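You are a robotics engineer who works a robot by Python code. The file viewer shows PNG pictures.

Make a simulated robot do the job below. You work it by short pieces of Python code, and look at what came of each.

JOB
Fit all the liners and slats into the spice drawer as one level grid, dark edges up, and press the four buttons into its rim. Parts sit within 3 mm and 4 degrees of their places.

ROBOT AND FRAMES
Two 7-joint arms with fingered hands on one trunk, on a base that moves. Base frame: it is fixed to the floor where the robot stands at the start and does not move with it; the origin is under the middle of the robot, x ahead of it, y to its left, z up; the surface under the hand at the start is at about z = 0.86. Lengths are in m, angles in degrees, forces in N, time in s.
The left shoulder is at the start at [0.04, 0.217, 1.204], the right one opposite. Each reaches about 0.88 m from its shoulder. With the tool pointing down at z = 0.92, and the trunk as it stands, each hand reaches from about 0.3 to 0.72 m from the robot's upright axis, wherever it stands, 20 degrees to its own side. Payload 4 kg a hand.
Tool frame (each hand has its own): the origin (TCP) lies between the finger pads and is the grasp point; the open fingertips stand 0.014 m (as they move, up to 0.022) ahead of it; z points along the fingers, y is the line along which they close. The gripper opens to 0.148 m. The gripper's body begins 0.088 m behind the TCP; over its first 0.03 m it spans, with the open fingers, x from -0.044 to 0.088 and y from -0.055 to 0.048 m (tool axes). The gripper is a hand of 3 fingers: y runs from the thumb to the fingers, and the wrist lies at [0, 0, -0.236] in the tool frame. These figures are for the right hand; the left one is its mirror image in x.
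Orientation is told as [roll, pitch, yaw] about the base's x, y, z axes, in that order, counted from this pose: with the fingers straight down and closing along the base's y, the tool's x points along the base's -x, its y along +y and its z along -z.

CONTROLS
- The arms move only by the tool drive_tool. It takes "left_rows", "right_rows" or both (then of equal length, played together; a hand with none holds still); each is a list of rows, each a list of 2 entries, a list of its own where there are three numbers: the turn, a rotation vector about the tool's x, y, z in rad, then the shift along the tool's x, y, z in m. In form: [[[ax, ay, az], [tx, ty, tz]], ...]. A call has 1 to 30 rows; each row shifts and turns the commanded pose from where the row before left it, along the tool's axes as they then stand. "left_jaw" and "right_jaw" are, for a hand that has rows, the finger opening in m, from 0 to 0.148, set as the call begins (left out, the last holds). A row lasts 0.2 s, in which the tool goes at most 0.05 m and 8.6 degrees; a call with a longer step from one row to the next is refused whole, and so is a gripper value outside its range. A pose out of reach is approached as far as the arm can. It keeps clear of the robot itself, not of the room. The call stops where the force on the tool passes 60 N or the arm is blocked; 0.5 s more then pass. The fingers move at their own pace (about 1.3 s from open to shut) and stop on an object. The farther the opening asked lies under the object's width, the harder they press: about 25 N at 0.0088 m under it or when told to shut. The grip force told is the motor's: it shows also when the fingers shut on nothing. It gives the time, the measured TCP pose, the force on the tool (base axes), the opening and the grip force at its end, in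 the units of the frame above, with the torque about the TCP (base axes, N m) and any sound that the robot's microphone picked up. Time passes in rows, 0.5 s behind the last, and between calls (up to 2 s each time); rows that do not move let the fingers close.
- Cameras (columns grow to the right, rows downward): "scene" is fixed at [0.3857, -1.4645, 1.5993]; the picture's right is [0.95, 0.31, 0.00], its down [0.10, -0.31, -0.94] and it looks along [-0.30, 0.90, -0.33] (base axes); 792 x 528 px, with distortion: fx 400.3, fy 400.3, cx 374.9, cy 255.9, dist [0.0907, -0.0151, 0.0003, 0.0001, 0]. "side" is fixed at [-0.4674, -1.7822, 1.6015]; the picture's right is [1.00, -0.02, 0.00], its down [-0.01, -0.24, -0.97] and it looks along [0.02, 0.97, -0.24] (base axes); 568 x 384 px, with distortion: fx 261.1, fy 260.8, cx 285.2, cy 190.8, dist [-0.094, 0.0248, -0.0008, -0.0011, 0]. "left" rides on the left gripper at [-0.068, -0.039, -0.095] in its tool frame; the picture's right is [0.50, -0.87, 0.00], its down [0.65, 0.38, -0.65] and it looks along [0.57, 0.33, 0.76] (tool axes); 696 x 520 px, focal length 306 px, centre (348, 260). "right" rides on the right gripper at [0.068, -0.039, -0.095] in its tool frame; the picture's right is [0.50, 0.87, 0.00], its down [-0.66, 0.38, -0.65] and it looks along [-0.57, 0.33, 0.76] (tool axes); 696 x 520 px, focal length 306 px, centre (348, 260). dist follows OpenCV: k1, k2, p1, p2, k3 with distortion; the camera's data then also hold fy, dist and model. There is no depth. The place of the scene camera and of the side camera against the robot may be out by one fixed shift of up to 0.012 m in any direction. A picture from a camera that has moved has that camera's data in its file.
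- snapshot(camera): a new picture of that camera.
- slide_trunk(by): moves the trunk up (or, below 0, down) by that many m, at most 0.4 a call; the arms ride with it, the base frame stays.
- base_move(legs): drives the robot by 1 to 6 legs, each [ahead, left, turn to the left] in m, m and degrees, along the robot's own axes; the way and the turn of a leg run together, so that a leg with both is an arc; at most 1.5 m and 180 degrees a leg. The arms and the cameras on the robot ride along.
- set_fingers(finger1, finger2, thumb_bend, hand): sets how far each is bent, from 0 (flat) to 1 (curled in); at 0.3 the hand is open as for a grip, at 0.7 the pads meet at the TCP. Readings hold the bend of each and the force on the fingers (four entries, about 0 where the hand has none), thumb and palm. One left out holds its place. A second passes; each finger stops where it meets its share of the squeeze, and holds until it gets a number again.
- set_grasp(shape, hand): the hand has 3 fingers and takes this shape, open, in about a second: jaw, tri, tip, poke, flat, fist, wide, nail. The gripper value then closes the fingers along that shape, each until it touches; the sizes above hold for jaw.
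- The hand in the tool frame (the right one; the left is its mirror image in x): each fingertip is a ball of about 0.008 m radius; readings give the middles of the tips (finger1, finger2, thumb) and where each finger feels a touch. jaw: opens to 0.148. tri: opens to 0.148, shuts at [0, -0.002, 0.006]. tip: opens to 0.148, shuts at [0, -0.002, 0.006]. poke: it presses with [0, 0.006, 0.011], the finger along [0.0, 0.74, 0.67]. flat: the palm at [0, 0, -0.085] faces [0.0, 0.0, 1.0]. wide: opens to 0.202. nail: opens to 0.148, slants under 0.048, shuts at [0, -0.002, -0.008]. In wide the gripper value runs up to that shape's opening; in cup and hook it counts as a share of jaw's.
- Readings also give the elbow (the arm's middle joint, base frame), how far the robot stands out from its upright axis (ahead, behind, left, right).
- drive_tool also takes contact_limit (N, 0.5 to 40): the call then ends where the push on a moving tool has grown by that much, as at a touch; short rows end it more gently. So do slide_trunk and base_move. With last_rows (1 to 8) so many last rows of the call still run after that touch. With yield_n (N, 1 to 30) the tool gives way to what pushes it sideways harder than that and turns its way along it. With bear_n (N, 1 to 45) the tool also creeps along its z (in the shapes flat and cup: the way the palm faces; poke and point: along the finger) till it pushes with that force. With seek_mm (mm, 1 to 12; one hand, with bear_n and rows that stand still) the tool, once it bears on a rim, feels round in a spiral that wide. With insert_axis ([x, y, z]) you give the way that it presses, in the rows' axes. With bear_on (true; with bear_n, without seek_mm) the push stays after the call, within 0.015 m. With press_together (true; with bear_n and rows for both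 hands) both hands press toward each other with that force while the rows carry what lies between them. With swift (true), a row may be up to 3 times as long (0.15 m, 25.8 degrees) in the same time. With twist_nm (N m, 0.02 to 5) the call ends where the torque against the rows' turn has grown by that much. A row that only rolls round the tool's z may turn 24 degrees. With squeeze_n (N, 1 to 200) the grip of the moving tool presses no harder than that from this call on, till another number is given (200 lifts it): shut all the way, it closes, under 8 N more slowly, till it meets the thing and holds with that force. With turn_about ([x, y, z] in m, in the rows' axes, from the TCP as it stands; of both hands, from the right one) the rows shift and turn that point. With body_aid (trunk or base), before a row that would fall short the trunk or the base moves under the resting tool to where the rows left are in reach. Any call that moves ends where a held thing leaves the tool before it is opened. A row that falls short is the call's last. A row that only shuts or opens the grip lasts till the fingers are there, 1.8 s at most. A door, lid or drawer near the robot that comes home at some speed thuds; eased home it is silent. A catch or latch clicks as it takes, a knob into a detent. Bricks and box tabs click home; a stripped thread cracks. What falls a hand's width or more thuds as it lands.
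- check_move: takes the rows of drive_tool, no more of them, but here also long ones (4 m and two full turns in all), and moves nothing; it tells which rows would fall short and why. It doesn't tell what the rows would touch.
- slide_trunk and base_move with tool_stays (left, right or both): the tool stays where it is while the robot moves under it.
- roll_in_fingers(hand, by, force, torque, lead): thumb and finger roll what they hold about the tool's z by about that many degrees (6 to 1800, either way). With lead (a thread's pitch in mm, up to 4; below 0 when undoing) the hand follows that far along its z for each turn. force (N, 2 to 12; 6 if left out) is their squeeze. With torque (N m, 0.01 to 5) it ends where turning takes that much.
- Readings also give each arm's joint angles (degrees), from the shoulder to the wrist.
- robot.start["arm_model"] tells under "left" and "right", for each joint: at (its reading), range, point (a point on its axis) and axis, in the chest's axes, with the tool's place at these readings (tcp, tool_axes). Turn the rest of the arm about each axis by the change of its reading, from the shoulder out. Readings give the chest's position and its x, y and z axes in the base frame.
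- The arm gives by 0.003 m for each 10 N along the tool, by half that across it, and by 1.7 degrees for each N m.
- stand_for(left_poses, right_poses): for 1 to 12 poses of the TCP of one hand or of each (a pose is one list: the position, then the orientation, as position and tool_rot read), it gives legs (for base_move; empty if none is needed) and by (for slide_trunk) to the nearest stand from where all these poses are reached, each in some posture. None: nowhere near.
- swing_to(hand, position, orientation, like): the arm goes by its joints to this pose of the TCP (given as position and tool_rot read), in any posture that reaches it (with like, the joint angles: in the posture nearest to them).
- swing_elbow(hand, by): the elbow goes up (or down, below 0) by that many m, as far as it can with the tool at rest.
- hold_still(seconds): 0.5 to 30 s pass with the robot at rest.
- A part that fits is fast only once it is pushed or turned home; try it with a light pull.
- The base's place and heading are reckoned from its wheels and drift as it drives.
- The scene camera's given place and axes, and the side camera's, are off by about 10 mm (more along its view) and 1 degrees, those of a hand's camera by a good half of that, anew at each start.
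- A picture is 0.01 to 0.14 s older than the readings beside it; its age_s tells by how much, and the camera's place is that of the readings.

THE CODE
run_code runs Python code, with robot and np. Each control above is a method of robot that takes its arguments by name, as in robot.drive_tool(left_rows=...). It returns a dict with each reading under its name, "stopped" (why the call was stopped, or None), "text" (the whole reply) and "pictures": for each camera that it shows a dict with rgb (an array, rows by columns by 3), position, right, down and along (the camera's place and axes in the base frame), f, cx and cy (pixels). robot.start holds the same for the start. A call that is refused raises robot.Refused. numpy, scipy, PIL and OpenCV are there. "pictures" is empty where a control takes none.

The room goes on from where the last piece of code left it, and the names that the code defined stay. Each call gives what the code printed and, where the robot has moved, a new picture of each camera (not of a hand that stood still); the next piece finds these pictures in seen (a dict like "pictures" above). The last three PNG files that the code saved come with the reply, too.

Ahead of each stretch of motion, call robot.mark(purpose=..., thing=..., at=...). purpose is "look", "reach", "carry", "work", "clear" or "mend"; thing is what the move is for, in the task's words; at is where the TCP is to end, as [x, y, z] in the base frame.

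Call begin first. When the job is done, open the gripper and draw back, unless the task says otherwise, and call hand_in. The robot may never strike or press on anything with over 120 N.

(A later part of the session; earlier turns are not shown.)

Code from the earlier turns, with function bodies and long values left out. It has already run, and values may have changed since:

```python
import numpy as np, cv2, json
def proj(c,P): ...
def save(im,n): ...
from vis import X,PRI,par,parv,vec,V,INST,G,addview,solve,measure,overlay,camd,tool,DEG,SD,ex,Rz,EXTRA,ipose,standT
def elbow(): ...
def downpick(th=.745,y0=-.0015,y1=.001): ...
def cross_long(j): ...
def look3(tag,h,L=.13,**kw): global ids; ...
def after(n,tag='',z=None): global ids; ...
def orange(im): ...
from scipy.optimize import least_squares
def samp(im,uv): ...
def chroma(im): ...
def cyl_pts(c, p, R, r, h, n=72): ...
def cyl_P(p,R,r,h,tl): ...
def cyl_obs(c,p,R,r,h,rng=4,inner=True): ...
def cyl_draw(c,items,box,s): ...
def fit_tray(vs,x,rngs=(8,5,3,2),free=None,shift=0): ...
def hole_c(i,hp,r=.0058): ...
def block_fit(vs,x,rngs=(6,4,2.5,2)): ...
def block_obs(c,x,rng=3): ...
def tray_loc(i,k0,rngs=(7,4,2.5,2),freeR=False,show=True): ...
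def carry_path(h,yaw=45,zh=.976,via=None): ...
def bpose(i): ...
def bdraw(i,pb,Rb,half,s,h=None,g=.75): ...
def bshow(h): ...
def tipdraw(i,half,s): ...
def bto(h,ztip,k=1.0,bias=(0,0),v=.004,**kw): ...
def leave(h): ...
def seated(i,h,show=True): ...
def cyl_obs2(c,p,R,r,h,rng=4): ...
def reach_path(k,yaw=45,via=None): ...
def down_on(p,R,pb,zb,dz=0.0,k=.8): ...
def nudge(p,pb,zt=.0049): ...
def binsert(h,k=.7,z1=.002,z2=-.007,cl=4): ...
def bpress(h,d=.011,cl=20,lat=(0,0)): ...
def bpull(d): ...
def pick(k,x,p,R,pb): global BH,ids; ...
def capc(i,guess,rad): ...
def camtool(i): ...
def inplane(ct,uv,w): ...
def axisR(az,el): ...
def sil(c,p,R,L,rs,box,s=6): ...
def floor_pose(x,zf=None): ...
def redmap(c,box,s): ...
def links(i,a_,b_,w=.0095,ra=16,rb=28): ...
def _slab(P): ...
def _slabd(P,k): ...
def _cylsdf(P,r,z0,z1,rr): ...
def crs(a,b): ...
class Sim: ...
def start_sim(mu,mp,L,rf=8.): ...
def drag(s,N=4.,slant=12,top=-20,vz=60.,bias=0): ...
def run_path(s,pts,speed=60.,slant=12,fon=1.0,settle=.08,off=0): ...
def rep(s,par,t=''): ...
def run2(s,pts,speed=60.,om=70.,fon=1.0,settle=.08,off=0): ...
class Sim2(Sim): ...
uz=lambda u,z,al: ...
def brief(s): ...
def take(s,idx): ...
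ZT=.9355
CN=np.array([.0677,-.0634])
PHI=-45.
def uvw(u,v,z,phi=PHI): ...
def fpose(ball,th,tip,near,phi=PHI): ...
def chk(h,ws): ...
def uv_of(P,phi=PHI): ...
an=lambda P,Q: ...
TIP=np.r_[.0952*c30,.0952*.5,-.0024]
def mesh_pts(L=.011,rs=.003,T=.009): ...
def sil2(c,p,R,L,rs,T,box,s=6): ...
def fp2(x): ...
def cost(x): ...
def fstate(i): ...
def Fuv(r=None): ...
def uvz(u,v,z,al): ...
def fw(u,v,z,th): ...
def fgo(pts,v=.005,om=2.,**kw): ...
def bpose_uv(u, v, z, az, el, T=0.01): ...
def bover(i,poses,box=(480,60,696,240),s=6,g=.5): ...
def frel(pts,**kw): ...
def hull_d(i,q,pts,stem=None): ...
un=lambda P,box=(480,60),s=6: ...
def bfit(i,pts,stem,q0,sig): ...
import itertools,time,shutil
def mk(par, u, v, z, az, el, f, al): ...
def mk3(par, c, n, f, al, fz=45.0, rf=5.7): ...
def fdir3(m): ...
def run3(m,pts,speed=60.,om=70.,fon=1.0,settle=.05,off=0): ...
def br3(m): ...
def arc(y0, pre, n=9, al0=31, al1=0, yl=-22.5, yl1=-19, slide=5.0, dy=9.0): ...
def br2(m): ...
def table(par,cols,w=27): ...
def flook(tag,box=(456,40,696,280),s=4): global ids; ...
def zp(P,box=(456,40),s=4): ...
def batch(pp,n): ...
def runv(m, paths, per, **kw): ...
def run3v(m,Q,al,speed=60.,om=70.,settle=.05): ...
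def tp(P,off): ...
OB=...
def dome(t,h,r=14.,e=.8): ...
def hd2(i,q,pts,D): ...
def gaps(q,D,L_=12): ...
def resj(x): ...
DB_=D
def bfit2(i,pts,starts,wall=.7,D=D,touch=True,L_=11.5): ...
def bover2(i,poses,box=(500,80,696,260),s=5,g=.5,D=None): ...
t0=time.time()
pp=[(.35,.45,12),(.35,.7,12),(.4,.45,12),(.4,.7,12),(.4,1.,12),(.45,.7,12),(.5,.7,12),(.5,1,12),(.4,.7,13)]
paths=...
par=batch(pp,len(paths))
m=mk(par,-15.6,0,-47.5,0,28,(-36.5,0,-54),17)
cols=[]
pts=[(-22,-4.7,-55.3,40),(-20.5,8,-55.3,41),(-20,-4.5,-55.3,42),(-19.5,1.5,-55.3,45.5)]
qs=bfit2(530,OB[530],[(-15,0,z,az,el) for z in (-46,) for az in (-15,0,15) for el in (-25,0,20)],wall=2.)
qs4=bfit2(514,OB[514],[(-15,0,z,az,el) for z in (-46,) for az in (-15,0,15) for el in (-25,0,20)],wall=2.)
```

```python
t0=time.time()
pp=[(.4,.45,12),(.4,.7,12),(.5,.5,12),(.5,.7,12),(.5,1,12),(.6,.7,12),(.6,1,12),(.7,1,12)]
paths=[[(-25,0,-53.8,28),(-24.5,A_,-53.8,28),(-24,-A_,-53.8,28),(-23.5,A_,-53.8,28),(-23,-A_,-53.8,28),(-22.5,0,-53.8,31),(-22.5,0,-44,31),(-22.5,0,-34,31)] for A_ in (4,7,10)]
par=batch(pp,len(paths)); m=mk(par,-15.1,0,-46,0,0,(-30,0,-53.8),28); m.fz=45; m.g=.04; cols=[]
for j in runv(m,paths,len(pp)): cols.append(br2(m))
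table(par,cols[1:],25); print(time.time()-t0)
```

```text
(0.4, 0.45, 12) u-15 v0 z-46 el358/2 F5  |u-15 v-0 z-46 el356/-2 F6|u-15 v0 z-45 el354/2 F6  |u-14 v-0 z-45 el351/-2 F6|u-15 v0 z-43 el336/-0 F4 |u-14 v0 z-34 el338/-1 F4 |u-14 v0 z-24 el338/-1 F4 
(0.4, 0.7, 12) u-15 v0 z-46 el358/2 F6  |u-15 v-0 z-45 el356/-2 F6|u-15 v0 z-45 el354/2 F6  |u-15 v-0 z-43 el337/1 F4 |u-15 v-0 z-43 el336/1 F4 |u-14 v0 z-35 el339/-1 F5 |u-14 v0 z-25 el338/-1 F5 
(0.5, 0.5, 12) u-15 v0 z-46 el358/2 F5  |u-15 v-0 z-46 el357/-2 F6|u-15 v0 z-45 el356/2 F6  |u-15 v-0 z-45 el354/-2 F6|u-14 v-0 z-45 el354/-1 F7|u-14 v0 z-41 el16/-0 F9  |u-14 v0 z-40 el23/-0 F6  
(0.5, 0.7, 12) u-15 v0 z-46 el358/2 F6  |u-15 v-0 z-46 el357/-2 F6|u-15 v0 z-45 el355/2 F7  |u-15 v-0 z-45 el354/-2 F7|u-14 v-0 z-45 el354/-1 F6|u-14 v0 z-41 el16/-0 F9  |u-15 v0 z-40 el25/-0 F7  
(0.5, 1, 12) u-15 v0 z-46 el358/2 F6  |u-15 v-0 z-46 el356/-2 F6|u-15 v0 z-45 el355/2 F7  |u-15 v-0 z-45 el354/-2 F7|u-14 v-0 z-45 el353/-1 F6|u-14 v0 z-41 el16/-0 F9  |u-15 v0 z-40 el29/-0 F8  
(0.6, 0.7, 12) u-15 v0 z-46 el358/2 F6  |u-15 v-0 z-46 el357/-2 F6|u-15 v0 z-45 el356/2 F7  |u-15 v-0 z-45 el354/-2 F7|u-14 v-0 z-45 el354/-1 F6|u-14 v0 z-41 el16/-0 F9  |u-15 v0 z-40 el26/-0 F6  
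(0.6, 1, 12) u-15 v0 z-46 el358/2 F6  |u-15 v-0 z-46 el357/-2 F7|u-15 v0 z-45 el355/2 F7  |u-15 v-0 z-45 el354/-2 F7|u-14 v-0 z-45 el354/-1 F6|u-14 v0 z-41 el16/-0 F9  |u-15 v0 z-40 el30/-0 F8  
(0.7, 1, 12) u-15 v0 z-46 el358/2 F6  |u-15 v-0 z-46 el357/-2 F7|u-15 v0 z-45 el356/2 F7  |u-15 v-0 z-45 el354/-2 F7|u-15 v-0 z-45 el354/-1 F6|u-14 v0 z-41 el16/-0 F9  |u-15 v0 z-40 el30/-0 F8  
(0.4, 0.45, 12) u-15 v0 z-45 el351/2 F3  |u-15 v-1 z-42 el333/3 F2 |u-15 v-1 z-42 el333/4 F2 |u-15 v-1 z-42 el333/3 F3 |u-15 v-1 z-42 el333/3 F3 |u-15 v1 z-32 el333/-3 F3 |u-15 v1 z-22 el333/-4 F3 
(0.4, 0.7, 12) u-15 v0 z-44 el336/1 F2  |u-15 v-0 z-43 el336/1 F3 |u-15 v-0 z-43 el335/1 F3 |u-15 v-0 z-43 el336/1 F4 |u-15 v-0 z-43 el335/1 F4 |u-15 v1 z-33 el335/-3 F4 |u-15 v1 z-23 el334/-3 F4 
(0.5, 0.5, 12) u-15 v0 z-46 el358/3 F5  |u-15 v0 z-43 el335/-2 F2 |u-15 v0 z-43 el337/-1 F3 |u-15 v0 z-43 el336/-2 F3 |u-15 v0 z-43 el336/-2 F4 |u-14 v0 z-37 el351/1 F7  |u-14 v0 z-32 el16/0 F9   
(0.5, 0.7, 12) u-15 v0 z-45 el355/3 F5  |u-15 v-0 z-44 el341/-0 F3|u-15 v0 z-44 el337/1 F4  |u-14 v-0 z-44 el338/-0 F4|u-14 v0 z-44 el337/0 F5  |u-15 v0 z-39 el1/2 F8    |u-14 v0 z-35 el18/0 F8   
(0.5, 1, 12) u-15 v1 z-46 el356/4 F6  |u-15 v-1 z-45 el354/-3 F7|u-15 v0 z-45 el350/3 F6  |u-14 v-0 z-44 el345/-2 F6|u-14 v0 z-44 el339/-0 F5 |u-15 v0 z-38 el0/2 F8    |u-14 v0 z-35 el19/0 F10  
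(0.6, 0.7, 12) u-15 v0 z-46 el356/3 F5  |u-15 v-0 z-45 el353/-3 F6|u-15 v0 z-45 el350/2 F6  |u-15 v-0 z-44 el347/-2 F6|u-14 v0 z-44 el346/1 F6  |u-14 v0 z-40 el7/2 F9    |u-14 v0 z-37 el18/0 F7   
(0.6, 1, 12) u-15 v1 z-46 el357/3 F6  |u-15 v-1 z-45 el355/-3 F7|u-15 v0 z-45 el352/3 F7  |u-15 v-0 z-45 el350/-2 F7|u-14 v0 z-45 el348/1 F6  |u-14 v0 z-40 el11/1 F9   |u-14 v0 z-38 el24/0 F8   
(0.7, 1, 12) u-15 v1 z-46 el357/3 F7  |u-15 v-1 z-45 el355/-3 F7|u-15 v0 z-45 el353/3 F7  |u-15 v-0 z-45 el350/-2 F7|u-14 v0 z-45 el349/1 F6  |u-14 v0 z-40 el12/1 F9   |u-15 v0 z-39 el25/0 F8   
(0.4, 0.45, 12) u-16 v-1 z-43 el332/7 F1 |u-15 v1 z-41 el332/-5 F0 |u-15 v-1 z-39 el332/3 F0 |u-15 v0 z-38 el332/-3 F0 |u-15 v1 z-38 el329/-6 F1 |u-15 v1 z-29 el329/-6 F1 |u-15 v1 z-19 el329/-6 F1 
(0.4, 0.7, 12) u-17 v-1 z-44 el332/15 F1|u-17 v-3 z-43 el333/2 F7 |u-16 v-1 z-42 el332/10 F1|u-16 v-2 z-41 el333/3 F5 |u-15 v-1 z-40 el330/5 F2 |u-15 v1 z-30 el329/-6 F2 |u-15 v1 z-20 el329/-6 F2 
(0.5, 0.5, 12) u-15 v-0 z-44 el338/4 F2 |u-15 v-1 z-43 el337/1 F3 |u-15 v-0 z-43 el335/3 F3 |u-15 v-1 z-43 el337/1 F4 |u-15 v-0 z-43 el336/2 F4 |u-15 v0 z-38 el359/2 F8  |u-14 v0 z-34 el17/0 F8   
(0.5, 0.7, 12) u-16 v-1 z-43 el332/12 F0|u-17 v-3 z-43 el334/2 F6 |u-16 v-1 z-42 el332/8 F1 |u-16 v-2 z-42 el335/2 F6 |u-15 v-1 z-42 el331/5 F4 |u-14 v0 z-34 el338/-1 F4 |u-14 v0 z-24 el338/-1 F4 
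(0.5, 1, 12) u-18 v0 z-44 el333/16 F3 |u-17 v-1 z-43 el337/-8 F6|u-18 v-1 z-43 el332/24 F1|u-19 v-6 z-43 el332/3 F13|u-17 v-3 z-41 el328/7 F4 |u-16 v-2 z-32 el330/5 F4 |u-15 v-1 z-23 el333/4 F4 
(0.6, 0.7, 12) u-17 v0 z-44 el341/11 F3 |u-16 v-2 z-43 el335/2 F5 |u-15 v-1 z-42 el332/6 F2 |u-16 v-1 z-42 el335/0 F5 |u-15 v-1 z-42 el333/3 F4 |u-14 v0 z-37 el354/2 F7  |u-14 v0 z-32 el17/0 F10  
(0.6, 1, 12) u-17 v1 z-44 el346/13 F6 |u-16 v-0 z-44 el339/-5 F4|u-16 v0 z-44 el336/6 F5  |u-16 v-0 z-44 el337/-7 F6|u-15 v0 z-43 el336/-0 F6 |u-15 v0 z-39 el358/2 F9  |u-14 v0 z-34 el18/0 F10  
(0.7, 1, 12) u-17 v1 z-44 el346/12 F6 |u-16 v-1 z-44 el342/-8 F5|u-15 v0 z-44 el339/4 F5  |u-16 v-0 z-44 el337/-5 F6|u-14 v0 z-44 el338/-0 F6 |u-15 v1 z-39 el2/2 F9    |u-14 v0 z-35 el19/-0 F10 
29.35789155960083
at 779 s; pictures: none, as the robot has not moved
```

```python
t0=time.time()
pp=[(.4,.5,12),(.4,.8,12),(.5,.55,12),(.5,.7,12),(.5,1,12),(.6,.7,12),(.6,1,12),(.7,1,12)]
VV=[(11,11,-24),(11,8,-23),(11,5,-22),(11,2,-21),(13,13,-22),(13,9,-21)]
paths=[[(-25,0,-53.8,30),(-24.5,A_,-53.8,31),(u_,v_,-53.8,31),(u_,v_,-46,31),(u_,v_,-36,31),(u_,v_,-22,31)] for A_,v_,u_ in VV]
par=batch(pp,len(paths)); m=mk(par,-15.1,0,-46,0,0,(-30,0,-53.8),30); m.fz=45; m.g=.04; cols=[]
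for j in runv(m,paths,len(pp)): cols.append(br2(m))
table([VV[k//len(pp)]+q[:2] for k,q in enumerate(par)],cols[1:],27); print(time.time()-t0)
```

```text
(11, 11, -24, 0.4, 0.5) u-16 v-1 z-43 el328/12 F0  |u-16 v-1 z-43 el329/12 F0  |u-17 v-1 z-36 el329/19 F0  |u-19 v-2 z-27 el329/31 F0  |u-21 v-4 z-18 el342/57 F0  
(11, 11, -24, 0.4, 0.8) u-18 v-1 z-44 el328/25 F0  |u-19 v-2 z-44 el324/33 F0  |u-20 v-3 z-38 el332/45 F0  |u-21 v-4 z-32 el358/61 F0  |u-21 v-4 z-37 el5/64 F0    
(11, 11, -24, 0.5, 0.55) u-16 v-1 z-44 el333/10 F1  |u-17 v-1 z-44 el329/16 F0  |u-17 v-1 z-40 el348/21 F4  |u-17 v-1 z-34 el15/21 F6   |u-17 v-2 z-32 el47/18 F0   
(11, 11, -24, 0.5, 0.7) u-17 v-1 z-44 el328/16 F0  |u-17 v-1 z-43 el328/17 F0  |u-17 v-1 z-40 el348/22 F4  |u-17 v-1 z-34 el15/22 F6   |u-17 v-2 z-30 el45/16 F1   
(11, 11, -24, 0.5, 1) u-19 v-1 z-43 el329/26 F0  |u-19 v-2 z-44 el330/37 F0  |u-19 v-2 z-40 el346/44 F2  |u-19 v-2 z-35 el23/44 F3   |u-18 v-3 z-29 el58/29 F0   
(11, 11, -24, 0.6, 0.7) u-17 v-1 z-43 el330/17 F0  |u-18 v-2 z-44 el327/24 F0  |u-18 v-1 z-40 el348/30 F3  |u-18 v-1 z-34 el18/30 F5   |u-17 v-3 z-30 el52/25 F0   
(11, 11, -24, 0.6, 1) u-18 v1 z-44 el337/17 F3   |u-19 v0 z-43 el330/20 F3   |u-18 v-1 z-39 el339/39 F1  |u-18 v-1 z-33 el13/41 F4   |u-17 v-3 z-26 el54/26 F3   
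(11, 11, -24, 0.7, 1) u-18 v1 z-44 el343/15 F6   |u-18 v1 z-44 el344/14 F6   |u-15 v1 z-44 el5/3 F8      |u-15 v-0 z-41 el27/3 F5    |u-18 v-1 z-41 el55/13 F0   
(11, 8, -23, 0.4, 0.5) u-16 v-1 z-43 el328/12 F0  |u-16 v-1 z-43 el329/12 F2  |u-16 v-1 z-35 el329/8 F2   |u-15 v-1 z-25 el329/6 F2   |u-15 v-1 z-11 el329/6 F2   
(11, 8, -23, 0.4, 0.8) u-18 v-1 z-44 el328/25 F0  |u-19 v-2 z-43 el328/27 F3  |u-19 v-3 z-37 el329/36 F3  |u-22 v-5 z-29 el329/58 F2  |u-24 v-8 z-28 el335/79 F0  
(11, 8, -23, 0.5, 0.55) u-16 v-1 z-44 el333/10 F1  |u-17 v-2 z-43 el329/12 F3  |u-17 v-1 z-39 el345/18 F6  |u-17 v-1 z-34 el14/19 F8   |u-16 v-2 z-30 el40/12 F3   
(11, 8, -23, 0.5, 0.7) u-17 v-1 z-44 el328/16 F0  |u-17 v-2 z-44 el328/14 F3  |u-17 v-1 z-40 el346/21 F6  |u-17 v-1 z-34 el16/21 F8   |u-16 v-2 z-29 el42/14 F4   
(11, 8, -23, 0.5, 1) u-19 v-1 z-43 el329/26 F0  |u-19 v-2 z-44 el329/34 F2  |u-19 v-2 z-40 el351/42 F5  |u-19 v-2 z-34 el26/40 F7   |u-17 v-3 z-29 el56/28 F3   
(11, 8, -23, 0.6, 0.7) u-17 v-1 z-43 el330/17 F0  |u-18 v-2 z-44 el328/20 F3  |u-18 v-1 z-40 el346/28 F6  |u-18 v-1 z-34 el18/28 F8   |u-17 v-2 z-29 el47/19 F4   
(11, 8, -23, 0.6, 1) u-18 v1 z-44 el337/17 F3   |u-16 v-0 z-42 el329/4 F3   |u-15 v0 z-38 el348/3 F6    |u-15 v0 z-33 el12/4 F9     |u-16 v-0 z-30 el41/2 F6    
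(11, 8, -23, 0.7, 1) u-18 v1 z-44 el343/15 F6   |u-15 v1 z-44 el344/1 F5    |u-15 v0 z-41 el357/3 F8    |u-14 v0 z-36 el18/1 F9     |u-18 v-0 z-34 el57/2 F3    
(11, 5, -22, 0.4, 0.5) u-16 v-1 z-43 el328/12 F0  |u-16 v-2 z-43 el329/7 F5   |u-15 v-1 z-35 el329/6 F4   |u-15 v-1 z-25 el329/6 F4   |u-15 v-1 z-11 el329/6 F4   
(11, 5, -22, 0.4, 0.8) u-18 v-1 z-44 el328/25 F0  |u-19 v-3 z-44 el328/23 F6  |u-19 v-3 z-38 el329/29 F7  |u-21 v-4 z-29 el329/45 F6  |u-26 v-10 z-23 el106/85 F0 
(11, 5, -22, 0.5, 0.55) u-16 v-1 z-44 el333/10 F1  |u-17 v-3 z-43 el329/7 F6   |u-16 v-2 z-36 el329/7 F5   |u-15 v-1 z-26 el331/5 F5   |u-14 v-0 z-14 el342/1 F6   
(11, 5, -22, 0.5, 0.7) u-17 v-1 z-44 el328/16 F0  |u-17 v-3 z-44 el328/10 F6  |u-17 v-3 z-37 el329/10 F7  |u-16 v-2 z-27 el329/7 F6   |u-16 v-2 z-13 el333/5 F7   
(11, 5, -22, 0.5, 1) u-19 v-1 z-43 el329/26 F0  |u-19 v-3 z-44 el329/30 F6  |u-19 v-2 z-40 el348/38 F9  |u-19 v-2 z-34 el22/38 F10  |u-17 v-3 z-28 el54/26 F6   
(11, 5, -22, 0.6, 0.7) u-17 v-1 z-43 el330/17 F0  |u-18 v-3 z-44 el329/15 F6  |u-18 v-2 z-40 el345/23 F9  |u-18 v-1 z-34 el18/25 F11  |u-16 v-2 z-29 el46/18 F6   
(11, 5, -22, 0.6, 1) u-18 v1 z-44 el337/17 F3   |u-15 v-1 z-41 el329/3 F4   |u-14 v-0 z-37 el340/2 F5   |u-14 v0 z-31 el3/2 F9      |u-15 v-0 z-27 el27/1 F9    
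(11, 5, -22, 0.7, 1) u-18 v1 z-44 el343/15 F6   |u-14 v0 z-44 el339/0 F5    |u-15 v0 z-40 el357/2 F8    |u-14 v0 z-36 el19/1 F11    |u-18 v-0 z-33 el56/1 F5    
(11, 2, -21, 0.4, 0.5) u-16 v-1 z-43 el328/12 F0  |u-16 v-2 z-42 el329/7 F6   |u-15 v-1 z-34 el329/6 F5   |u-15 v-1 z-24 el329/6 F5   |u-15 v-1 z-10 el329/6 F5   
(11, 2, -21, 0.4, 0.8) u-18 v-1 z-44 el328/25 F0  |u-19 v-4 z-44 el329/19 F9  |u-19 v-4 z-38 el329/20 F10 |u-20 v-4 z-29 el329/27 F10 |u-22 v-6 z-16 el329/55 F9  
(11, 2, -21, 0.5, 0.55) u-16 v-1 z-44 el333/10 F1  |u-16 v-2 z-43 el329/7 F8   |u-16 v-2 z-36 el329/7 F7   |u-15 v-1 z-27 el333/4 F7   |u-14 v-0 z-16 el352/-1 F9  
(11, 2, -21, 0.5, 0.7) u-17 v-1 z-44 el328/16 F0  |u-17 v-3 z-44 el329/7 F9   |u-17 v-3 z-38 el329/7 F10  |u-17 v-3 z-28 el333/5 F10  |u-16 v-2 z-16 el350/-1 F11 
(11, 2, -21, 0.5, 1) u-19 v-1 z-43 el329/26 F0  |u-19 v-4 z-44 el329/25 F9  |u-20 v-3 z-39 el333/31 F11 |u-19 v-3 z-33 el8/39 F13   |u-18 v-4 z-25 el52/25 F12  
(11, 2, -21, 0.6, 0.7) u-17 v-1 z-43 el330/17 F0  |u-18 v-4 z-44 el329/11 F9  |u-19 v-3 z-41 el343/17 F13 |u-18 v-2 z-34 el17/19 F14  |u-16 v-2 z-29 el45/17 F8   
(11, 2, -21, 0.6, 1) u-18 v1 z-44 el337/17 F3   |u-15 v-1 z-41 el329/4 F5   |u-15 v-1 z-37 el337/3 F7   |u-14 v-0 z-29 el351/-1 F9  |u-14 v-0 z-23 el19/0 F12   
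(11, 2, -21, 0.7, 1) u-18 v1 z-44 el343/15 F6   |u-14 v-0 z-44 el339/0 F7   |u-15 v-0 z-40 el355/-0 F10 |u-14 v-0 z-35 el19/1 F12   |u-17 v-0 z-33 el55/1 F6    
(13, 13, -22, 0.4, 0.5) u-17 v-2 z-44 el324/15 F0  |u-17 v-1 z-43 el329/18 F1  |u-19 v-2 z-36 el329/34 F0  |u-20 v-3 z-33 el334/56 F0  |u-20 v-3 z-36 el349/68 F0  
(13, 13, -22, 0.4, 0.8) u-19 v-1 z-44 el324/26 F0  |u-19 v-2 z-44 el322/34 F0  |u-20 v-3 z-40 el332/48 F0  |u-21 v-4 z-39 el346/62 F0  |u-21 v-4 z-45 el353/65 F0  
(13, 13, -22, 0.5, 0.55) u-17 v-1 z-44 el331/15 F0  |u-17 v-1 z-44 el329/20 F1  |u-19 v-2 z-37 el329/36 F0  |u-20 v-3 z-33 el339/55 F0  |u-20 v-3 z-35 el356/63 F0  
(13, 13, -22, 0.5, 0.7) u-17 v-2 z-44 el325/17 F0  |u-17 v-2 z-44 el324/22 F2  |u-18 v-1 z-40 el341/28 F3  |u-18 v-1 z-34 el11/36 F5   |u-17 v-3 z-27 el54/25 F2   
(13, 13, -22, 0.5, 1) u-19 v-1 z-44 el323/33 F0  |u-19 v-2 z-44 el322/42 F0  |u-19 v-2 z-41 el340/49 F1  |u-19 v-2 z-35 el20/49 F2   |u-18 v-3 z-29 el59/32 F0   
(13, 13, -22, 0.6, 0.7) u-18 v-1 z-44 el324/25 F0  |u-18 v-2 z-44 el322/35 F0  |u-19 v-1 z-40 el344/42 F2  |u-18 v-1 z-34 el20/43 F4   |u-17 v-3 z-28 el57/28 F1   
(13, 13, -22, 0.6, 1) u-20 v-0 z-44 el328/34 F0  |u-20 v-1 z-44 el328/45 F0  |u-20 v-2 z-42 el339/53 F0  |u-20 v-2 z-37 el25/53 F1   |u-19 v-3 z-36 el52/40 F0   
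(13, 13, -22, 0.7, 1) u-20 v1 z-44 el330/26 F2   |u-19 v-1 z-44 el330/43 F0  |u-19 v-2 z-42 el338/52 F0  |u-19 v-2 z-36 el21/52 F1   |u-19 v-3 z-33 el56/37 F0   
(13, 9, -21, 0.4, 0.5) u-17 v-2 z-44 el324/15 F0  |u-17 v-1 z-42 el329/18 F4  |u-18 v-2 z-36 el329/25 F4  |u-20 v-3 z-27 el329/41 F3  |u-23 v-7 z-23 el329/76 F0  
(13, 9, -21, 0.4, 0.8) u-19 v-1 z-44 el324/26 F0  |u-19 v-3 z-43 el326/31 F4  |u-20 v-3 z-38 el329/45 F3  |u-23 v-7 z-35 el329/78 F0  |u-23 v-7 z-42 el338/80 F0  
(13, 9, -21, 0.5, 0.55) u-17 v-1 z-44 el331/15 F0  |u-17 v-1 z-43 el329/18 F4  |u-17 v-1 z-40 el345/23 F8  |u-17 v-1 z-34 el15/24 F10  |u-17 v-3 z-31 el49/20 F2   
(13, 9, -21, 0.5, 0.7) u-17 v-2 z-44 el325/17 F0  |u-17 v-2 z-44 el325/18 F5  |u-18 v-1 z-40 el340/26 F7  |u-18 v-1 z-34 el12/28 F9   |u-16 v-2 z-28 el46/18 F6   
(13, 9, -21, 0.5, 1) u-19 v-1 z-44 el323/33 F0  |u-19 v-2 z-43 el326/39 F3  |u-19 v-2 z-40 el346/47 F5  |u-19 v-2 z-34 el24/46 F7   |u-17 v-3 z-28 el59/31 F3   
(13, 9, -21, 0.6, 0.7) u-18 v-1 z-44 el324/25 F0  |u-19 v-2 z-43 el327/31 F3  |u-18 v-1 z-39 el345/40 F6  |u-18 v-2 z-34 el20/40 F8   |u-17 v-3 z-28 el55/27 F4   
(13, 9, -21, 0.6, 1) u-20 v-0 z-44 el328/34 F0  |u-20 v-3 z-44 el329/46 F2  |u-19 v-2 z-40 el354/53 F5  |u-19 v-3 z-34 el37/49 F7   |u-18 v-4 z-30 el62/34 F1   
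(13, 9, -21, 0.7, 1) u-20 v1 z-44 el330/26 F2   |u-18 v-2 z-44 el329/38 F3  |u-18 v-1 z-40 el350/43 F6  |u-18 v-2 z-35 el26/42 F8   |u-17 v-3 z-29 el57/29 F3   
17.01021122932434
at 779 s; pictures: none, as the robot has not moved
```

```python
frel([(-1.5,1.5,1.8,-1),(-2,12.5,1.8,-4)],v=.008,om=7,contact_limit=10)
b=flook('rub3')
```

```text
t=780.6 right cmd [ 0.1091 -0.0882  0.9443] [-14.11 -28.38 -28.65] err [ 1.9 -0.3 -1.7 -0.6 -0.8 -0.8] F [-3.3  1.5  0. ] T [0.1  0.21 0.08] w 0.1748 g 0.0 q [  96   37 -117  117 -162  132  167]
   ['stops so far: 1, the hardest at 65 N']
  tips [[78.8, 46.4, -1.3], [-81.7, 48.5, -2.2], [0.7, -94.8, -3.2]] ff [2.8, 0.1, 0.1, 0.0, 0.0, 0.0] w 0.1748 g 0.0 [('right_touch', [[0.0743, 0.0491, 0.0013], None, None])]
view 532 right n 1000 med 0.45 >1px 0.17 dt [-0.9  0.1  1.2] dr [ 0.03 -0.05  0.08] 
view 533 left n 1163 med 0.18 >1px 0.02 dt [-0.5 -0.1 -0.6] dr [ 0.06  0.03 -0.05] 
  right at [ 0.1118 -0.0884  0.9441] [-14.46 -29.1  -29.63] moved est by [ 2.8 -0.1 -0.2] [-0.35 -0.72 -0.98]
  left at [-0.1701  0.3612  1.1295] [145.96  -0.25  -0.22] moved est by [-0.3 -0.6 -0.3] [ 0.05 -0.   -0.02]
ball uvz [-24.   12.9 -52.7] ab [ 59.8 -37.3] dip [ 51.3 -29. ] pip [ 46.1 -23.9] z 2.7 slant 27.1 theta 41.5 F uvz [-3.4 -1.3  0. ]
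at 781 s; pictures: scene, right, side, a.png
```

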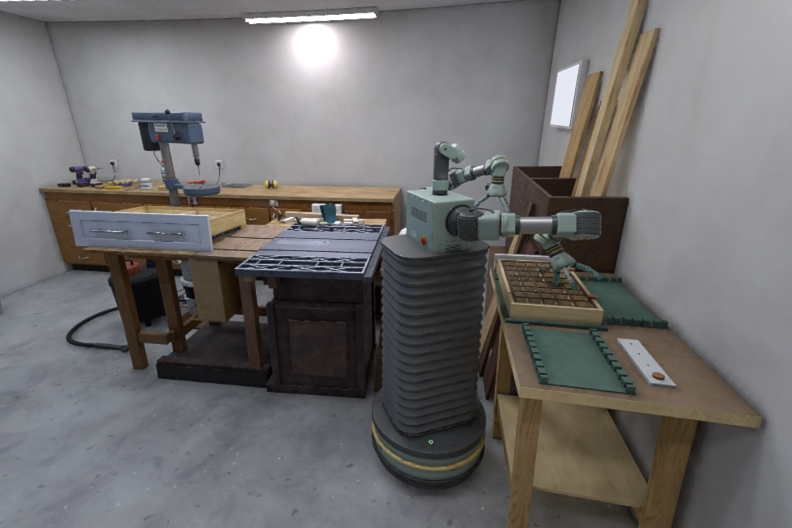

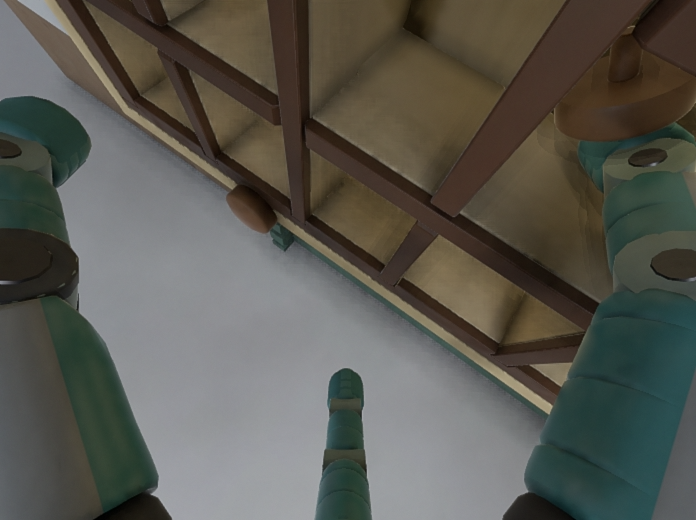

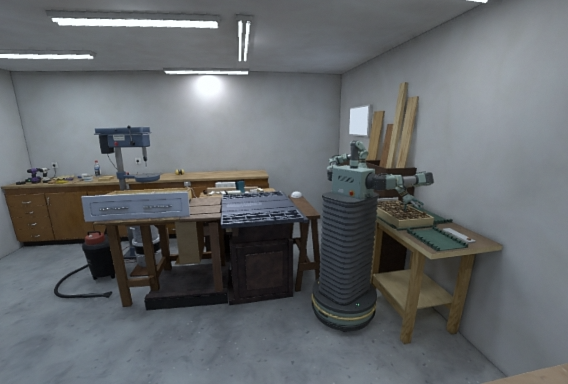

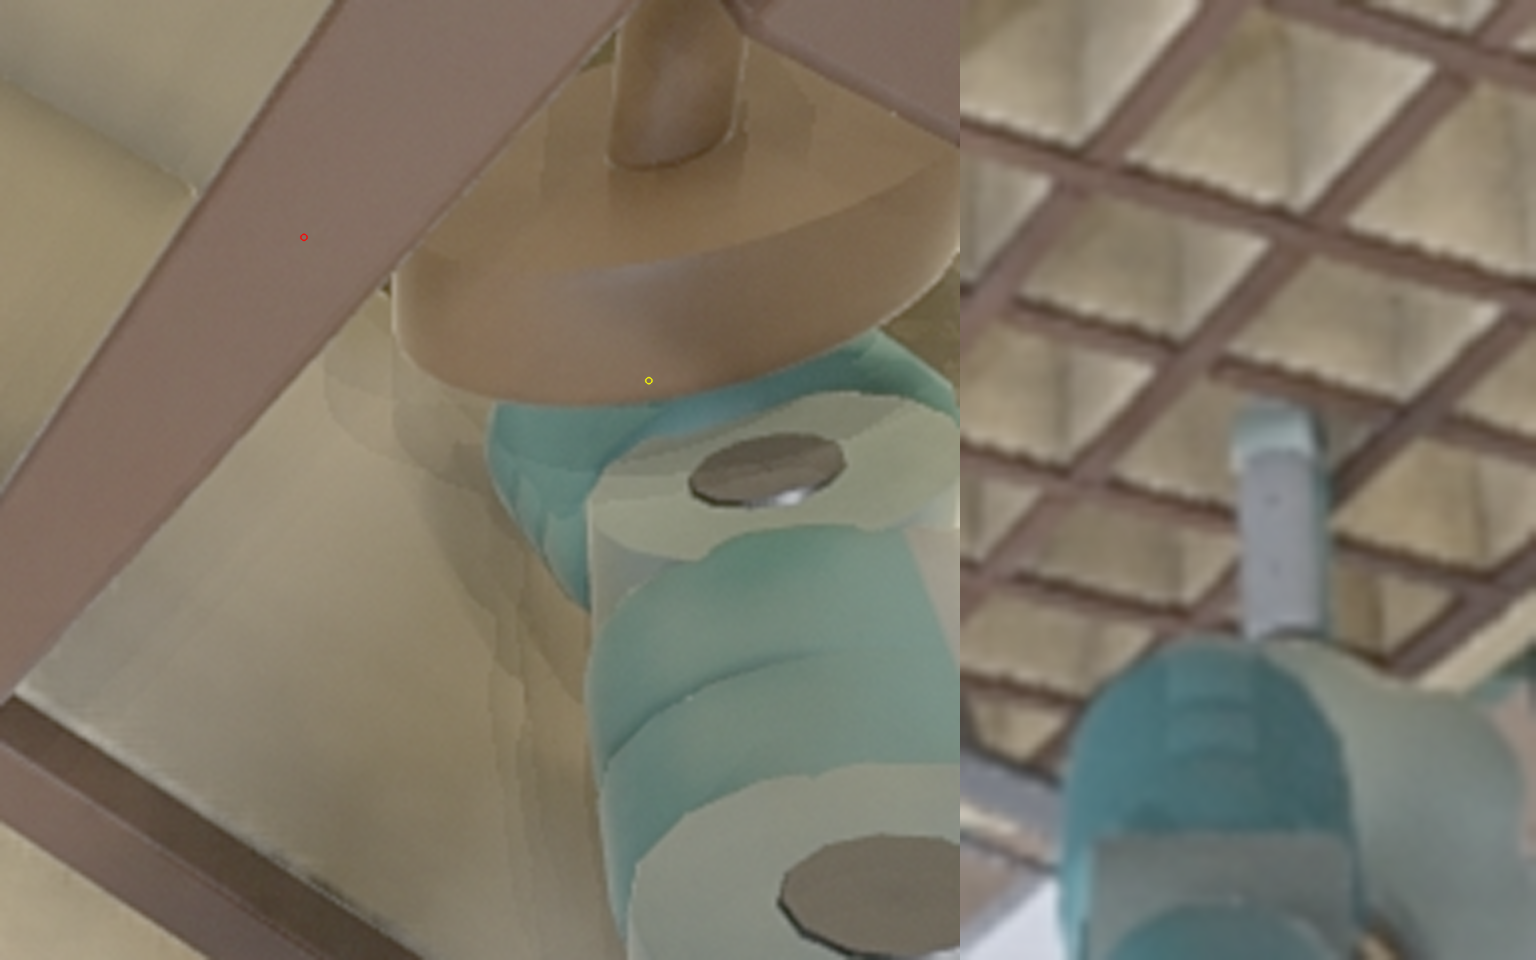

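```python
def curve_d(i,q,pts,r,z):
    th=np.arange(240)*np.pi/120; R=axisR((PHI+180+q[3])*DEG,q[4]*DEG); P=proj(camd(i),uvw(*q[:3])+(np.c_[r*np.cos(th),r*np.sin(th),0*th+z]*1e-3)@R.T).astype(np.float32)
    return np.array([cv2.pointPolygonTest(P,(float(a),float(b)),True) for a,b in pts])
th_=np.arange(48)*np.pi/24; STEM=np.vstack([np.c_[2.8*np.cos(th_),2.8*np.sin(th_),0*th_+z] for z in (0,-11.5)])*1e-3
def bfit3(i,q0,out=(),under=(),stem=(),root=(),zs=None,show=True):
    def rs(q):
        o=[[0]]
        if len(out): o.append(hd2(i,q,out,DB_))
        if len(under): o.append(curve_d(i,q,under,13.8,.2))
        if len(stem): o.append(hd2(i,q,stem,STEM))
        if len(root): o.append(curve_d(i,q,root,2.8,0))
        if zs: o.append([gaps(q,DB_)[2]/zs*.5])
        return np.concatenate(o)/.5
    st=np.array([.1,.1,.1,.5,.5]); so=least_squares(rs,np.array(q0,float),jac=lambda x: np.array([(rs(x+d)-rs(x-d))/(2*d.sum()) for d in np.diag(st)]).T,x_scale=st,max_nfev=60,loss='soft_l1')
    q=so.x; R=axisR((PHI+180+q[3])*DEG,q[4]*DEG); P=uvw(*q[:3])
    print('cost %.1f'%so.cost,'q',q.round(1),'ab rel',((P[:2]-CN)*1e3).round(1),'n',R[:,2].round(2),'gaps',gaps(q,DB_).round(1),'\n  res',(so.fun*.5).round(1)); return q
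O_=zp([(395,270),(395,330),(420,375),(480,398),(560,406),(660,400),(760,378),(870,328),(955,255),(572,80),(605,65)])
U2=zp([(440,255),(520,275),(620,268),(760,235),(880,190),(955,150)]); S2=zp([(612,140),(618,40),(737,120),(745,45)]); R2=zp([(630,167),(670,163),(715,148)])
for q0 in ((-25,0,-44,-90,-20),(-25,0,-44,90,-20)): q=bfit3(532,q0,O_,U2,S2,R2)
q=bfit3(532,(-25,0,-44,-90,-20),O_,U2,S2,R2)
save(bover2(532,[q],box=(500,0,696,200),s=5),'a.png')
```

```text
cost 16.5 q [-26.6  -8.9 -44.  -93.4   0.8] ab rel [-25.1  12.6] n [0.75 0.66 0.01] gaps [ 9.6  2.6  2.  32.1  2.3] 
  res [ 0.   0.6 -0.  -0.7 -0.5 -0.4 -0.9 -1.   0.4  3.2 -0.1 -0.7  2.2  0.1  0.1  0.6  0.5  0.1  0.3  0.  -0.3  0.1 -0.2 -0.3 -0.6]
cost 622.9 q [-26.5  -0.1 -44.4  90.9   1.4] ab rel [-18.8  18.7] n [-0.7  -0.72  0.02] gaps [ 9.3  3.1  1.6  8.3 25.2] 
  res [  0.    0.4  -1.8  -0.5   0.1  -0.1  -1.3  -2.3  -1.7   1.6   0.5   0.6  -5.4  10.5  20.3  22.5  13.6  -0.  -30.7 -54.2 -32.5 -51.3 -22.8 -21.5 -24.8]
cost 16.5 q [-26.6  -8.9 -44.  -93.4   0.8] ab rel [-25.1  12.6] n [0.75 0.66 0.01] gaps [ 9.6  2.6  2.  32.1  2.3] 
  res [ 0.   0.6 -0.  -0.7 -0.5 -0.4 -0.9 -1.   0.4  3.2 -0.1 -0.7  2.2  0.1  0.1  0.6  0.5  0.1  0.3  0.  -0.3  0.1 -0.2 -0.3 -0.6]
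at 781 s; pictures: a.png
```

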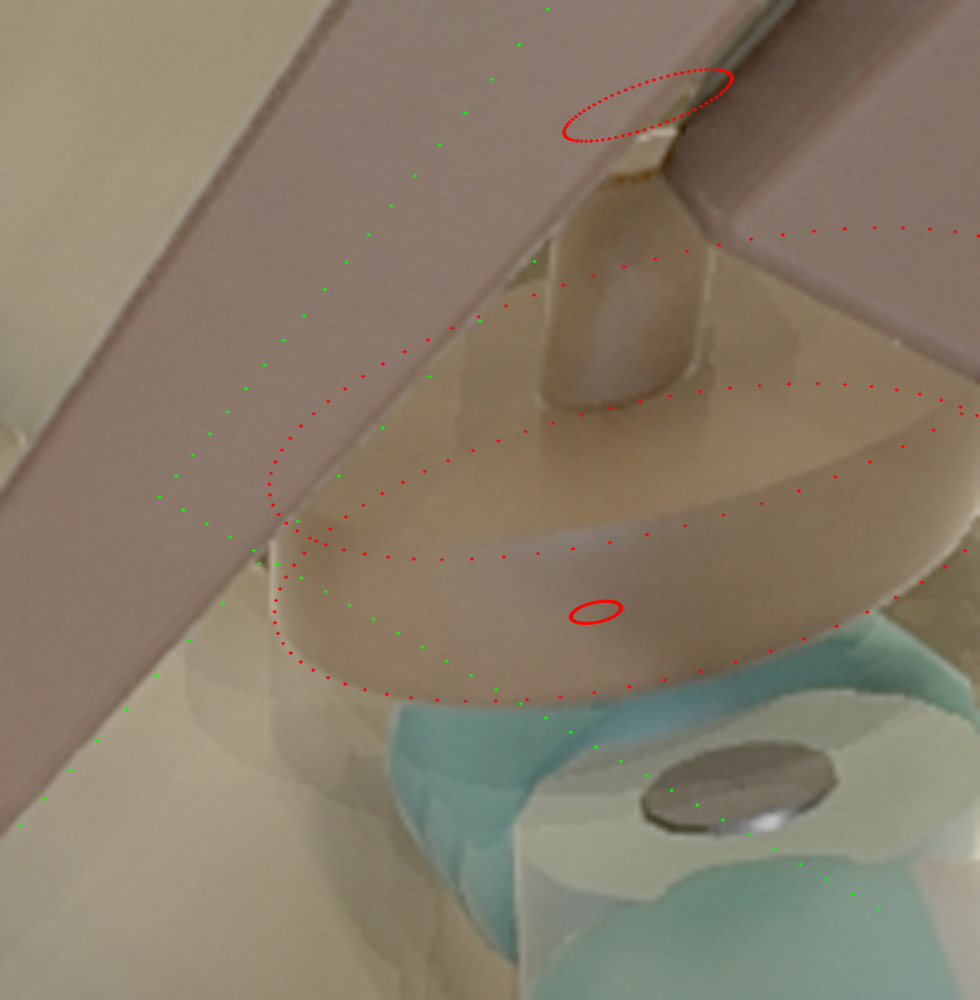

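```python
Sim2.T=8.5; t0=time.time()
# model axes here: x = a-CN_a, y = -(b-CN_b)
def ab(a_,b_,z,al): return (a_,-b_,z,al)
def br4(m):
    n=m.R[:,:,2]; c=m.p-3.3*n
    return ['%.0f,%.0f,%.0f el%.0f az%.0f F%.0f'%(c[k,0],-c[k,1],c[k,2],np.degrees(np.arcsin(np.clip(n[k,2],-1,1))),np.degrees(np.arctan2(-n[k,1],n[k,0])),np.linalg.norm(m.F[k])) for k in range(m.B)]
pp=[(.35,.5,10),(.4,.8,10),(.5,.6,10),(.6,1.,10)]; offs=np.array([(0,0,0),(1.5,1.5,0),(-1.5,-1.5,0),(1.5,-1.5,0),(-1.5,1.5,0)],float)
par=batch(pp,len(offs)); OFF=np.repeat(offs,len(pp),0)
def trial(start,legs,c=(-25.1,-13.5,-46),n=(.75,-.66,0),speed=40):
    m=mk3(par,c,n,start[:3],start[3],rf=6.5); m.f+=OFF; m.fc=m.f.copy(); m.g=.5; cols=[]
    for pts in legs: run3(m,pts,off=OFF,speed=speed); cols.append(br4(m))
    table([tuple(OFF[k,:2]*[1,-1])+q[:2] for k,q in enumerate(par)],cols,28); return m
z_=-52.5
m=trial(ab(-35.5,33,z_,6),[[ab(-27,26,z_,10)],[ab(-31,26,z_,10),ab(-34,20,z_,10)],[ab(-24,21,z_,16)],[ab(-13.5,21.5,z_,25)]]); print(time.time()-t0)
```

```text
(np.float64(0.0), np.float64(-0.0), 0.35, 0.5) -17,9,-46 el-1 az48 F1      |-17,9,-46 el0 az48 F0       |-13,14,-46 el-1 az15 F0     |-8,14,-46 el0 az-0 F2       
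(np.float64(0.0), np.float64(-0.0), 0.4, 0.8) -17,9,-46 el-1 az48 F1      |-17,9,-46 el0 az48 F0       |-14,11,-46 el1 az34 F5      |-8,14,-46 el0 az-0 F2       
(np.float64(0.0), np.float64(-0.0), 0.5, 0.6) -22,11,-46 el-0 az35 F5     |-20,9,-46 el-1 az48 F2      |-15,11,-46 el1 az39 F6      |-8,14,-46 el0 az-0 F2       
(np.float64(0.0), np.float64(-0.0), 0.6, 1.0) -23,11,-46 el-0 az32 F6     |-23,9,-46 el-0 az54 F7      |-17,9,-45 el-0 az47 F7      |-14,12,-45 el5 az32 F13     
(np.float64(1.5), np.float64(-1.5), 0.35, 0.5) -16,9,-46 el-1 az48 F3      |-16,9,-46 el0 az48 F0       |-14,13,-46 el-0 az15 F0     |-8,14,-46 el0 az0 F4        
(np.float64(1.5), np.float64(-1.5), 0.4, 0.8) -16,9,-46 el-1 az48 F3      |-16,10,-46 el-4 az70 F2     |-16,11,-46 el-2 az65 F12    |-11,13,-45 el7 az14 F14     
(np.float64(1.5), np.float64(-1.5), 0.5, 0.6) -21,11,-46 el-0 az34 F7     |-17,9,-46 el-3 az48 F0      |-14,13,-46 el-0 az15 F0     |-8,14,-46 el0 az-0 F4       
(np.float64(1.5), np.float64(-1.5), 0.6, 1.0) -22,11,-46 el-0 az33 F8     |-22,9,-46 el-1 az53 F9      |-16,9,-45 el-1 az47 F9      |-14,12,-45 el4 az31 F15     
(np.float64(-1.5), np.float64(1.5), 0.35, 0.5) -19,9,-46 el-0 az46 F0      |-19,9,-46 el0 az47 F0       |-15,11,-46 el1 az37 F4      |-10,15,-46 el0 az-4 F0      
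(np.float64(-1.5), np.float64(1.5), 0.4, 0.8) -19,10,-46 el-1 az45 F0     |-19,10,-46 el0 az46 F0      |-15,11,-46 el1 az36 F4      |-9,14,-46 el0 az-4 F0       
(np.float64(-1.5), np.float64(1.5), 0.5, 0.6) -22,11,-46 el-0 az36 F3     |-21,9,-46 el0 az48 F1       |-15,10,-46 el0 az40 F4      |-10,15,-46 el1 az-5 F0      
(np.float64(-1.5), np.float64(1.5), 0.6, 1.0) -23,11,-46 el-0 az34 F4     |-23,10,-46 el1 az55 F4      |-16,9,-46 el1 az47 F4       |-14,12,-46 el5 az30 F10     
(np.float64(1.5), np.float64(1.5), 0.35, 0.5) -16,9,-46 el-1 az48 F0      |-17,10,-46 el0 az48 F0      |-14,12,-46 el2 az31 F6      |-9,14,-46 el0 az-1 F3       
(np.float64(1.5), np.float64(1.5), 0.4, 0.8) -22,12,-46 el0 az30 F5      |-20,9,-46 el-1 az49 F3      |-15,10,-46 el1 az43 F6      |-11,13,-46 el5 az12 F11     
(np.float64(1.5), np.float64(1.5), 0.5, 0.6) -22,11,-46 el-0 az31 F5     |-22,9,-46 el-2 az48 F5      |-15,10,-45 el-1 az45 F6     |-12,13,-45 el5 az19 F11     
(np.float64(1.5), np.float64(1.5), 0.6, 1.0) -23,12,-46 el-0 az30 F5     |-24,9,-46 el-0 az48 F8      |-16,9,-45 el-1 az47 F7      |-14,12,-45 el4 az28 F12     
(np.float64(-1.5), np.float64(-1.5), 0.35, 0.5) -17,9,-46 el-1 az48 F1      |-18,9,-46 el0 az48 F0       |-15,12,-46 el0 az27 F0      |-9,14,-46 el-0 az3 F2       
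(np.float64(-1.5), np.float64(-1.5), 0.4, 0.8) -17,9,-46 el-0 az48 F1      |-18,9,-46 el0 az48 F0       |-15,11,-46 el1 az37 F5      |-9,14,-46 el-0 az3 F2       
(np.float64(-1.5), np.float64(-1.5), 0.5, 0.6) -18,9,-46 el-1 az48 F2      |-18,9,-46 el0 az48 F0       |-14,13,-46 el-1 az25 F0     |-9,14,-46 el-0 az3 F2       
(np.float64(-1.5), np.float64(-1.5), 0.6, 1.0) -22,11,-46 el-0 az35 F6     |-22,10,-46 el0 az60 F5      |-16,9,-45 el1 az48 F6       |-14,11,-46 el6 az34 F14     
18.00288677215576
at 781 s; pictures: none, as the robot has not moved
```

```python
t0=time.time()
def trial(start,legs,c=(-25.1,-13.8,-46),n=(.75,-.66,0),speed=40,rf=6.5):
    m=mk3(par,c,n,start[:3],start[3],rf=rf); m.f+=OFF; m.fc=m.f.copy(); m.g=.5; cols=[]
    for pts in legs: run3(m,pts,off=OFF,speed=speed); cols.append(br4(m))
    table([(float(OFF[k,0]),float(-OFF[k,1]))+q[:2] for k,q in enumerate(par)],cols,28); return m
m=trial(ab(-8.5,27,z_,25),[[ab(-9,19,z_,16),ab(-9.5,14,z_,12)],[ab(-11.5,11,z_,10)],[ab(-9,14,z_,10),ab(-9,32,z_,10),ab(-20,39,z_,10),ab(-34,37,z_,10),ab(-35,27,z_,10)],[ab(-25,24.5,z_,16)],[ab(-13.5,24,z_,25)]]); print(time.time()-t0)
```

```text
(0.0, -0.0, 0.35, 0.5) -26,13,-46 el4 az24 F0      |-28,14,-46 el6 az7 F0       |-27,15,-46 el0 az5 F0       |-22,16,-46 el1 az-17 F2     |-14,16,-46 el4 az-29 F4     
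(0.0, -0.0, 0.4, 0.8) -26,13,-46 el4 az24 F0      |-28,12,-46 el2 az31 F3      |-25,10,-46 el-0 az44 F0     |-16,9,-46 el-1 az47 F3      |-13,13,-46 el4 az23 F10     
(0.0, -0.0, 0.5, 0.6) -26,13,-46 el4 az24 F0      |-28,12,-46 el2 az32 F2      |-25,10,-46 el-1 az45 F0     |-16,9,-46 el-2 az48 F3      |-13,12,-46 el3 az25 F10     
(0.0, -0.0, 0.6, 1.0) -25,13,-46 el4 az25 F1      |-26,12,-46 el3 az29 F5      |-25,11,-46 el-0 az39 F1     |-21,12,-46 el1 az23 F8      |-15,14,-46 el10 az-2 F11    
(1.5, -1.5, 0.35, 0.5) -25,13,-46 el3 az24 F0      |-27,14,-46 el5 az9 F0       |-26,15,-46 el0 az6 F0       |-19,15,-46 el1 az-8 F2      |-11,15,-46 el6 az-10 F4     
(1.5, -1.5, 0.4, 0.8) -25,13,-46 el3 az25 F0      |-27,14,-46 el5 az13 F0      |-25,14,-46 el-0 az11 F0     |-19,15,-46 el0 az-7 F1      |-11,15,-46 el5 az-11 F4     
(1.5, -1.5, 0.5, 0.6) -25,13,-46 el3 az24 F0      |-27,13,-46 el5 az16 F1      |-25,14,-46 el0 az11 F0      |-19,15,-46 el0 az-10 F2     |-13,16,-46 el5 az-24 F6     
(1.5, -1.5, 0.6, 1.0) -25,12,-46 el4 az26 F0      |-26,12,-46 el3 az28 F4      |-22,9,-46 el-0 az47 F1      |-16,9,-46 el-1 az47 F5      |-13,13,-46 el5 az21 F12     
(-1.5, 1.5, 0.35, 0.5) -26,13,-46 el5 az22 F0      |-30,13,-46 el4 az21 F0      |-27,12,-46 el-1 az33 F0     |-15,10,-46 el-2 az42 F0     |-12,13,-46 el3 az18 F8      
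(-1.5, 1.5, 0.4, 0.8) -26,13,-46 el4 az24 F1      |-29,11,-46 el2 az36 F3      |-28,11,-46 el-0 az40 F0     |-16,9,-46 el-3 az48 F0      |-13,12,-46 el3 az26 F8      
(-1.5, 1.5, 0.5, 0.6) -26,13,-46 el5 az22 F1      |-29,11,-46 el2 az34 F2      |-28,11,-46 el-0 az38 F0     |-24,13,-46 el2 az21 F7      |-19,14,-46 el10 az-2 F9     
(-1.5, 1.5, 0.6, 1.0) -26,13,-46 el4 az24 F1      |-27,12,-46 el3 az29 F5      |-26,12,-46 el0 az32 F0      |-22,13,-46 el3 az14 F7      |-16,15,-46 el13 az-10 F9    
(1.5, 1.5, 0.35, 0.5) -25,13,-46 el1 az33 F0      |-26,13,-46 el5 az17 F0      |-25,13,-46 el-0 az15 F0     |-20,16,-46 el-0 az-18 F0    |-15,16,-46 el4 az-37 F3     
(1.5, 1.5, 0.4, 0.8) -25,13,-46 el1 az34 F0      |-26,13,-46 el4 az19 F0      |-24,12,-46 el-1 az28 F1     |-14,12,-46 el-2 az33 F3     |-9,14,-46 el2 az3 F7        
(1.5, 1.5, 0.5, 0.6) -25,13,-46 el1 az34 F0      |-26,13,-46 el5 az16 F0      |-25,13,-46 el-1 az15 F0     |-21,16,-46 el-0 az-21 F1    |-15,16,-46 el3 az-42 F3     
(1.5, 1.5, 0.6, 1.0) -25,13,-46 el1 az34 F0      |-26,13,-46 el4 az20 F1      |-25,13,-46 el1 az23 F2      |-20,14,-46 el4 az2 F7       |-14,16,-47 el15 az-24 F4    
(-1.5, -1.5, 0.35, 0.5) -28,12,-46 el4 az27 F1      |-30,14,-46 el5 az9 F0       |-29,14,-46 el0 az6 F0       |-22,15,-46 el1 az-8 F2      |-11,15,-45 el6 az-11 F2     
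(-1.5, -1.5, 0.4, 0.8) -27,12,-46 el3 az32 F2      |-28,10,-46 el1 az40 F6      |-27,9,-46 el-0 az48 F2      |-19,9,-45 el-1 az48 F5      |-15,11,-45 el4 az36 F11     
(-1.5, -1.5, 0.5, 0.6) -27,12,-46 el3 az30 F2      |-29,10,-46 el1 az39 F5      |-27,9,-46 el-0 az48 F3      |-19,9,-45 el-1 az47 F6      |-15,11,-45 el3 az36 F11     
(-1.5, -1.5, 0.6, 1.0) -26,12,-46 el4 az26 F4      |-27,11,-46 el2 az33 F7      |-25,10,-46 el0 az46 F0      |-16,9,-46 el-1 az48 F3      |-14,12,-46 el3 az29 F11     
34.82069730758667
at 781 s; pictures: none, as the robot has not moved
```

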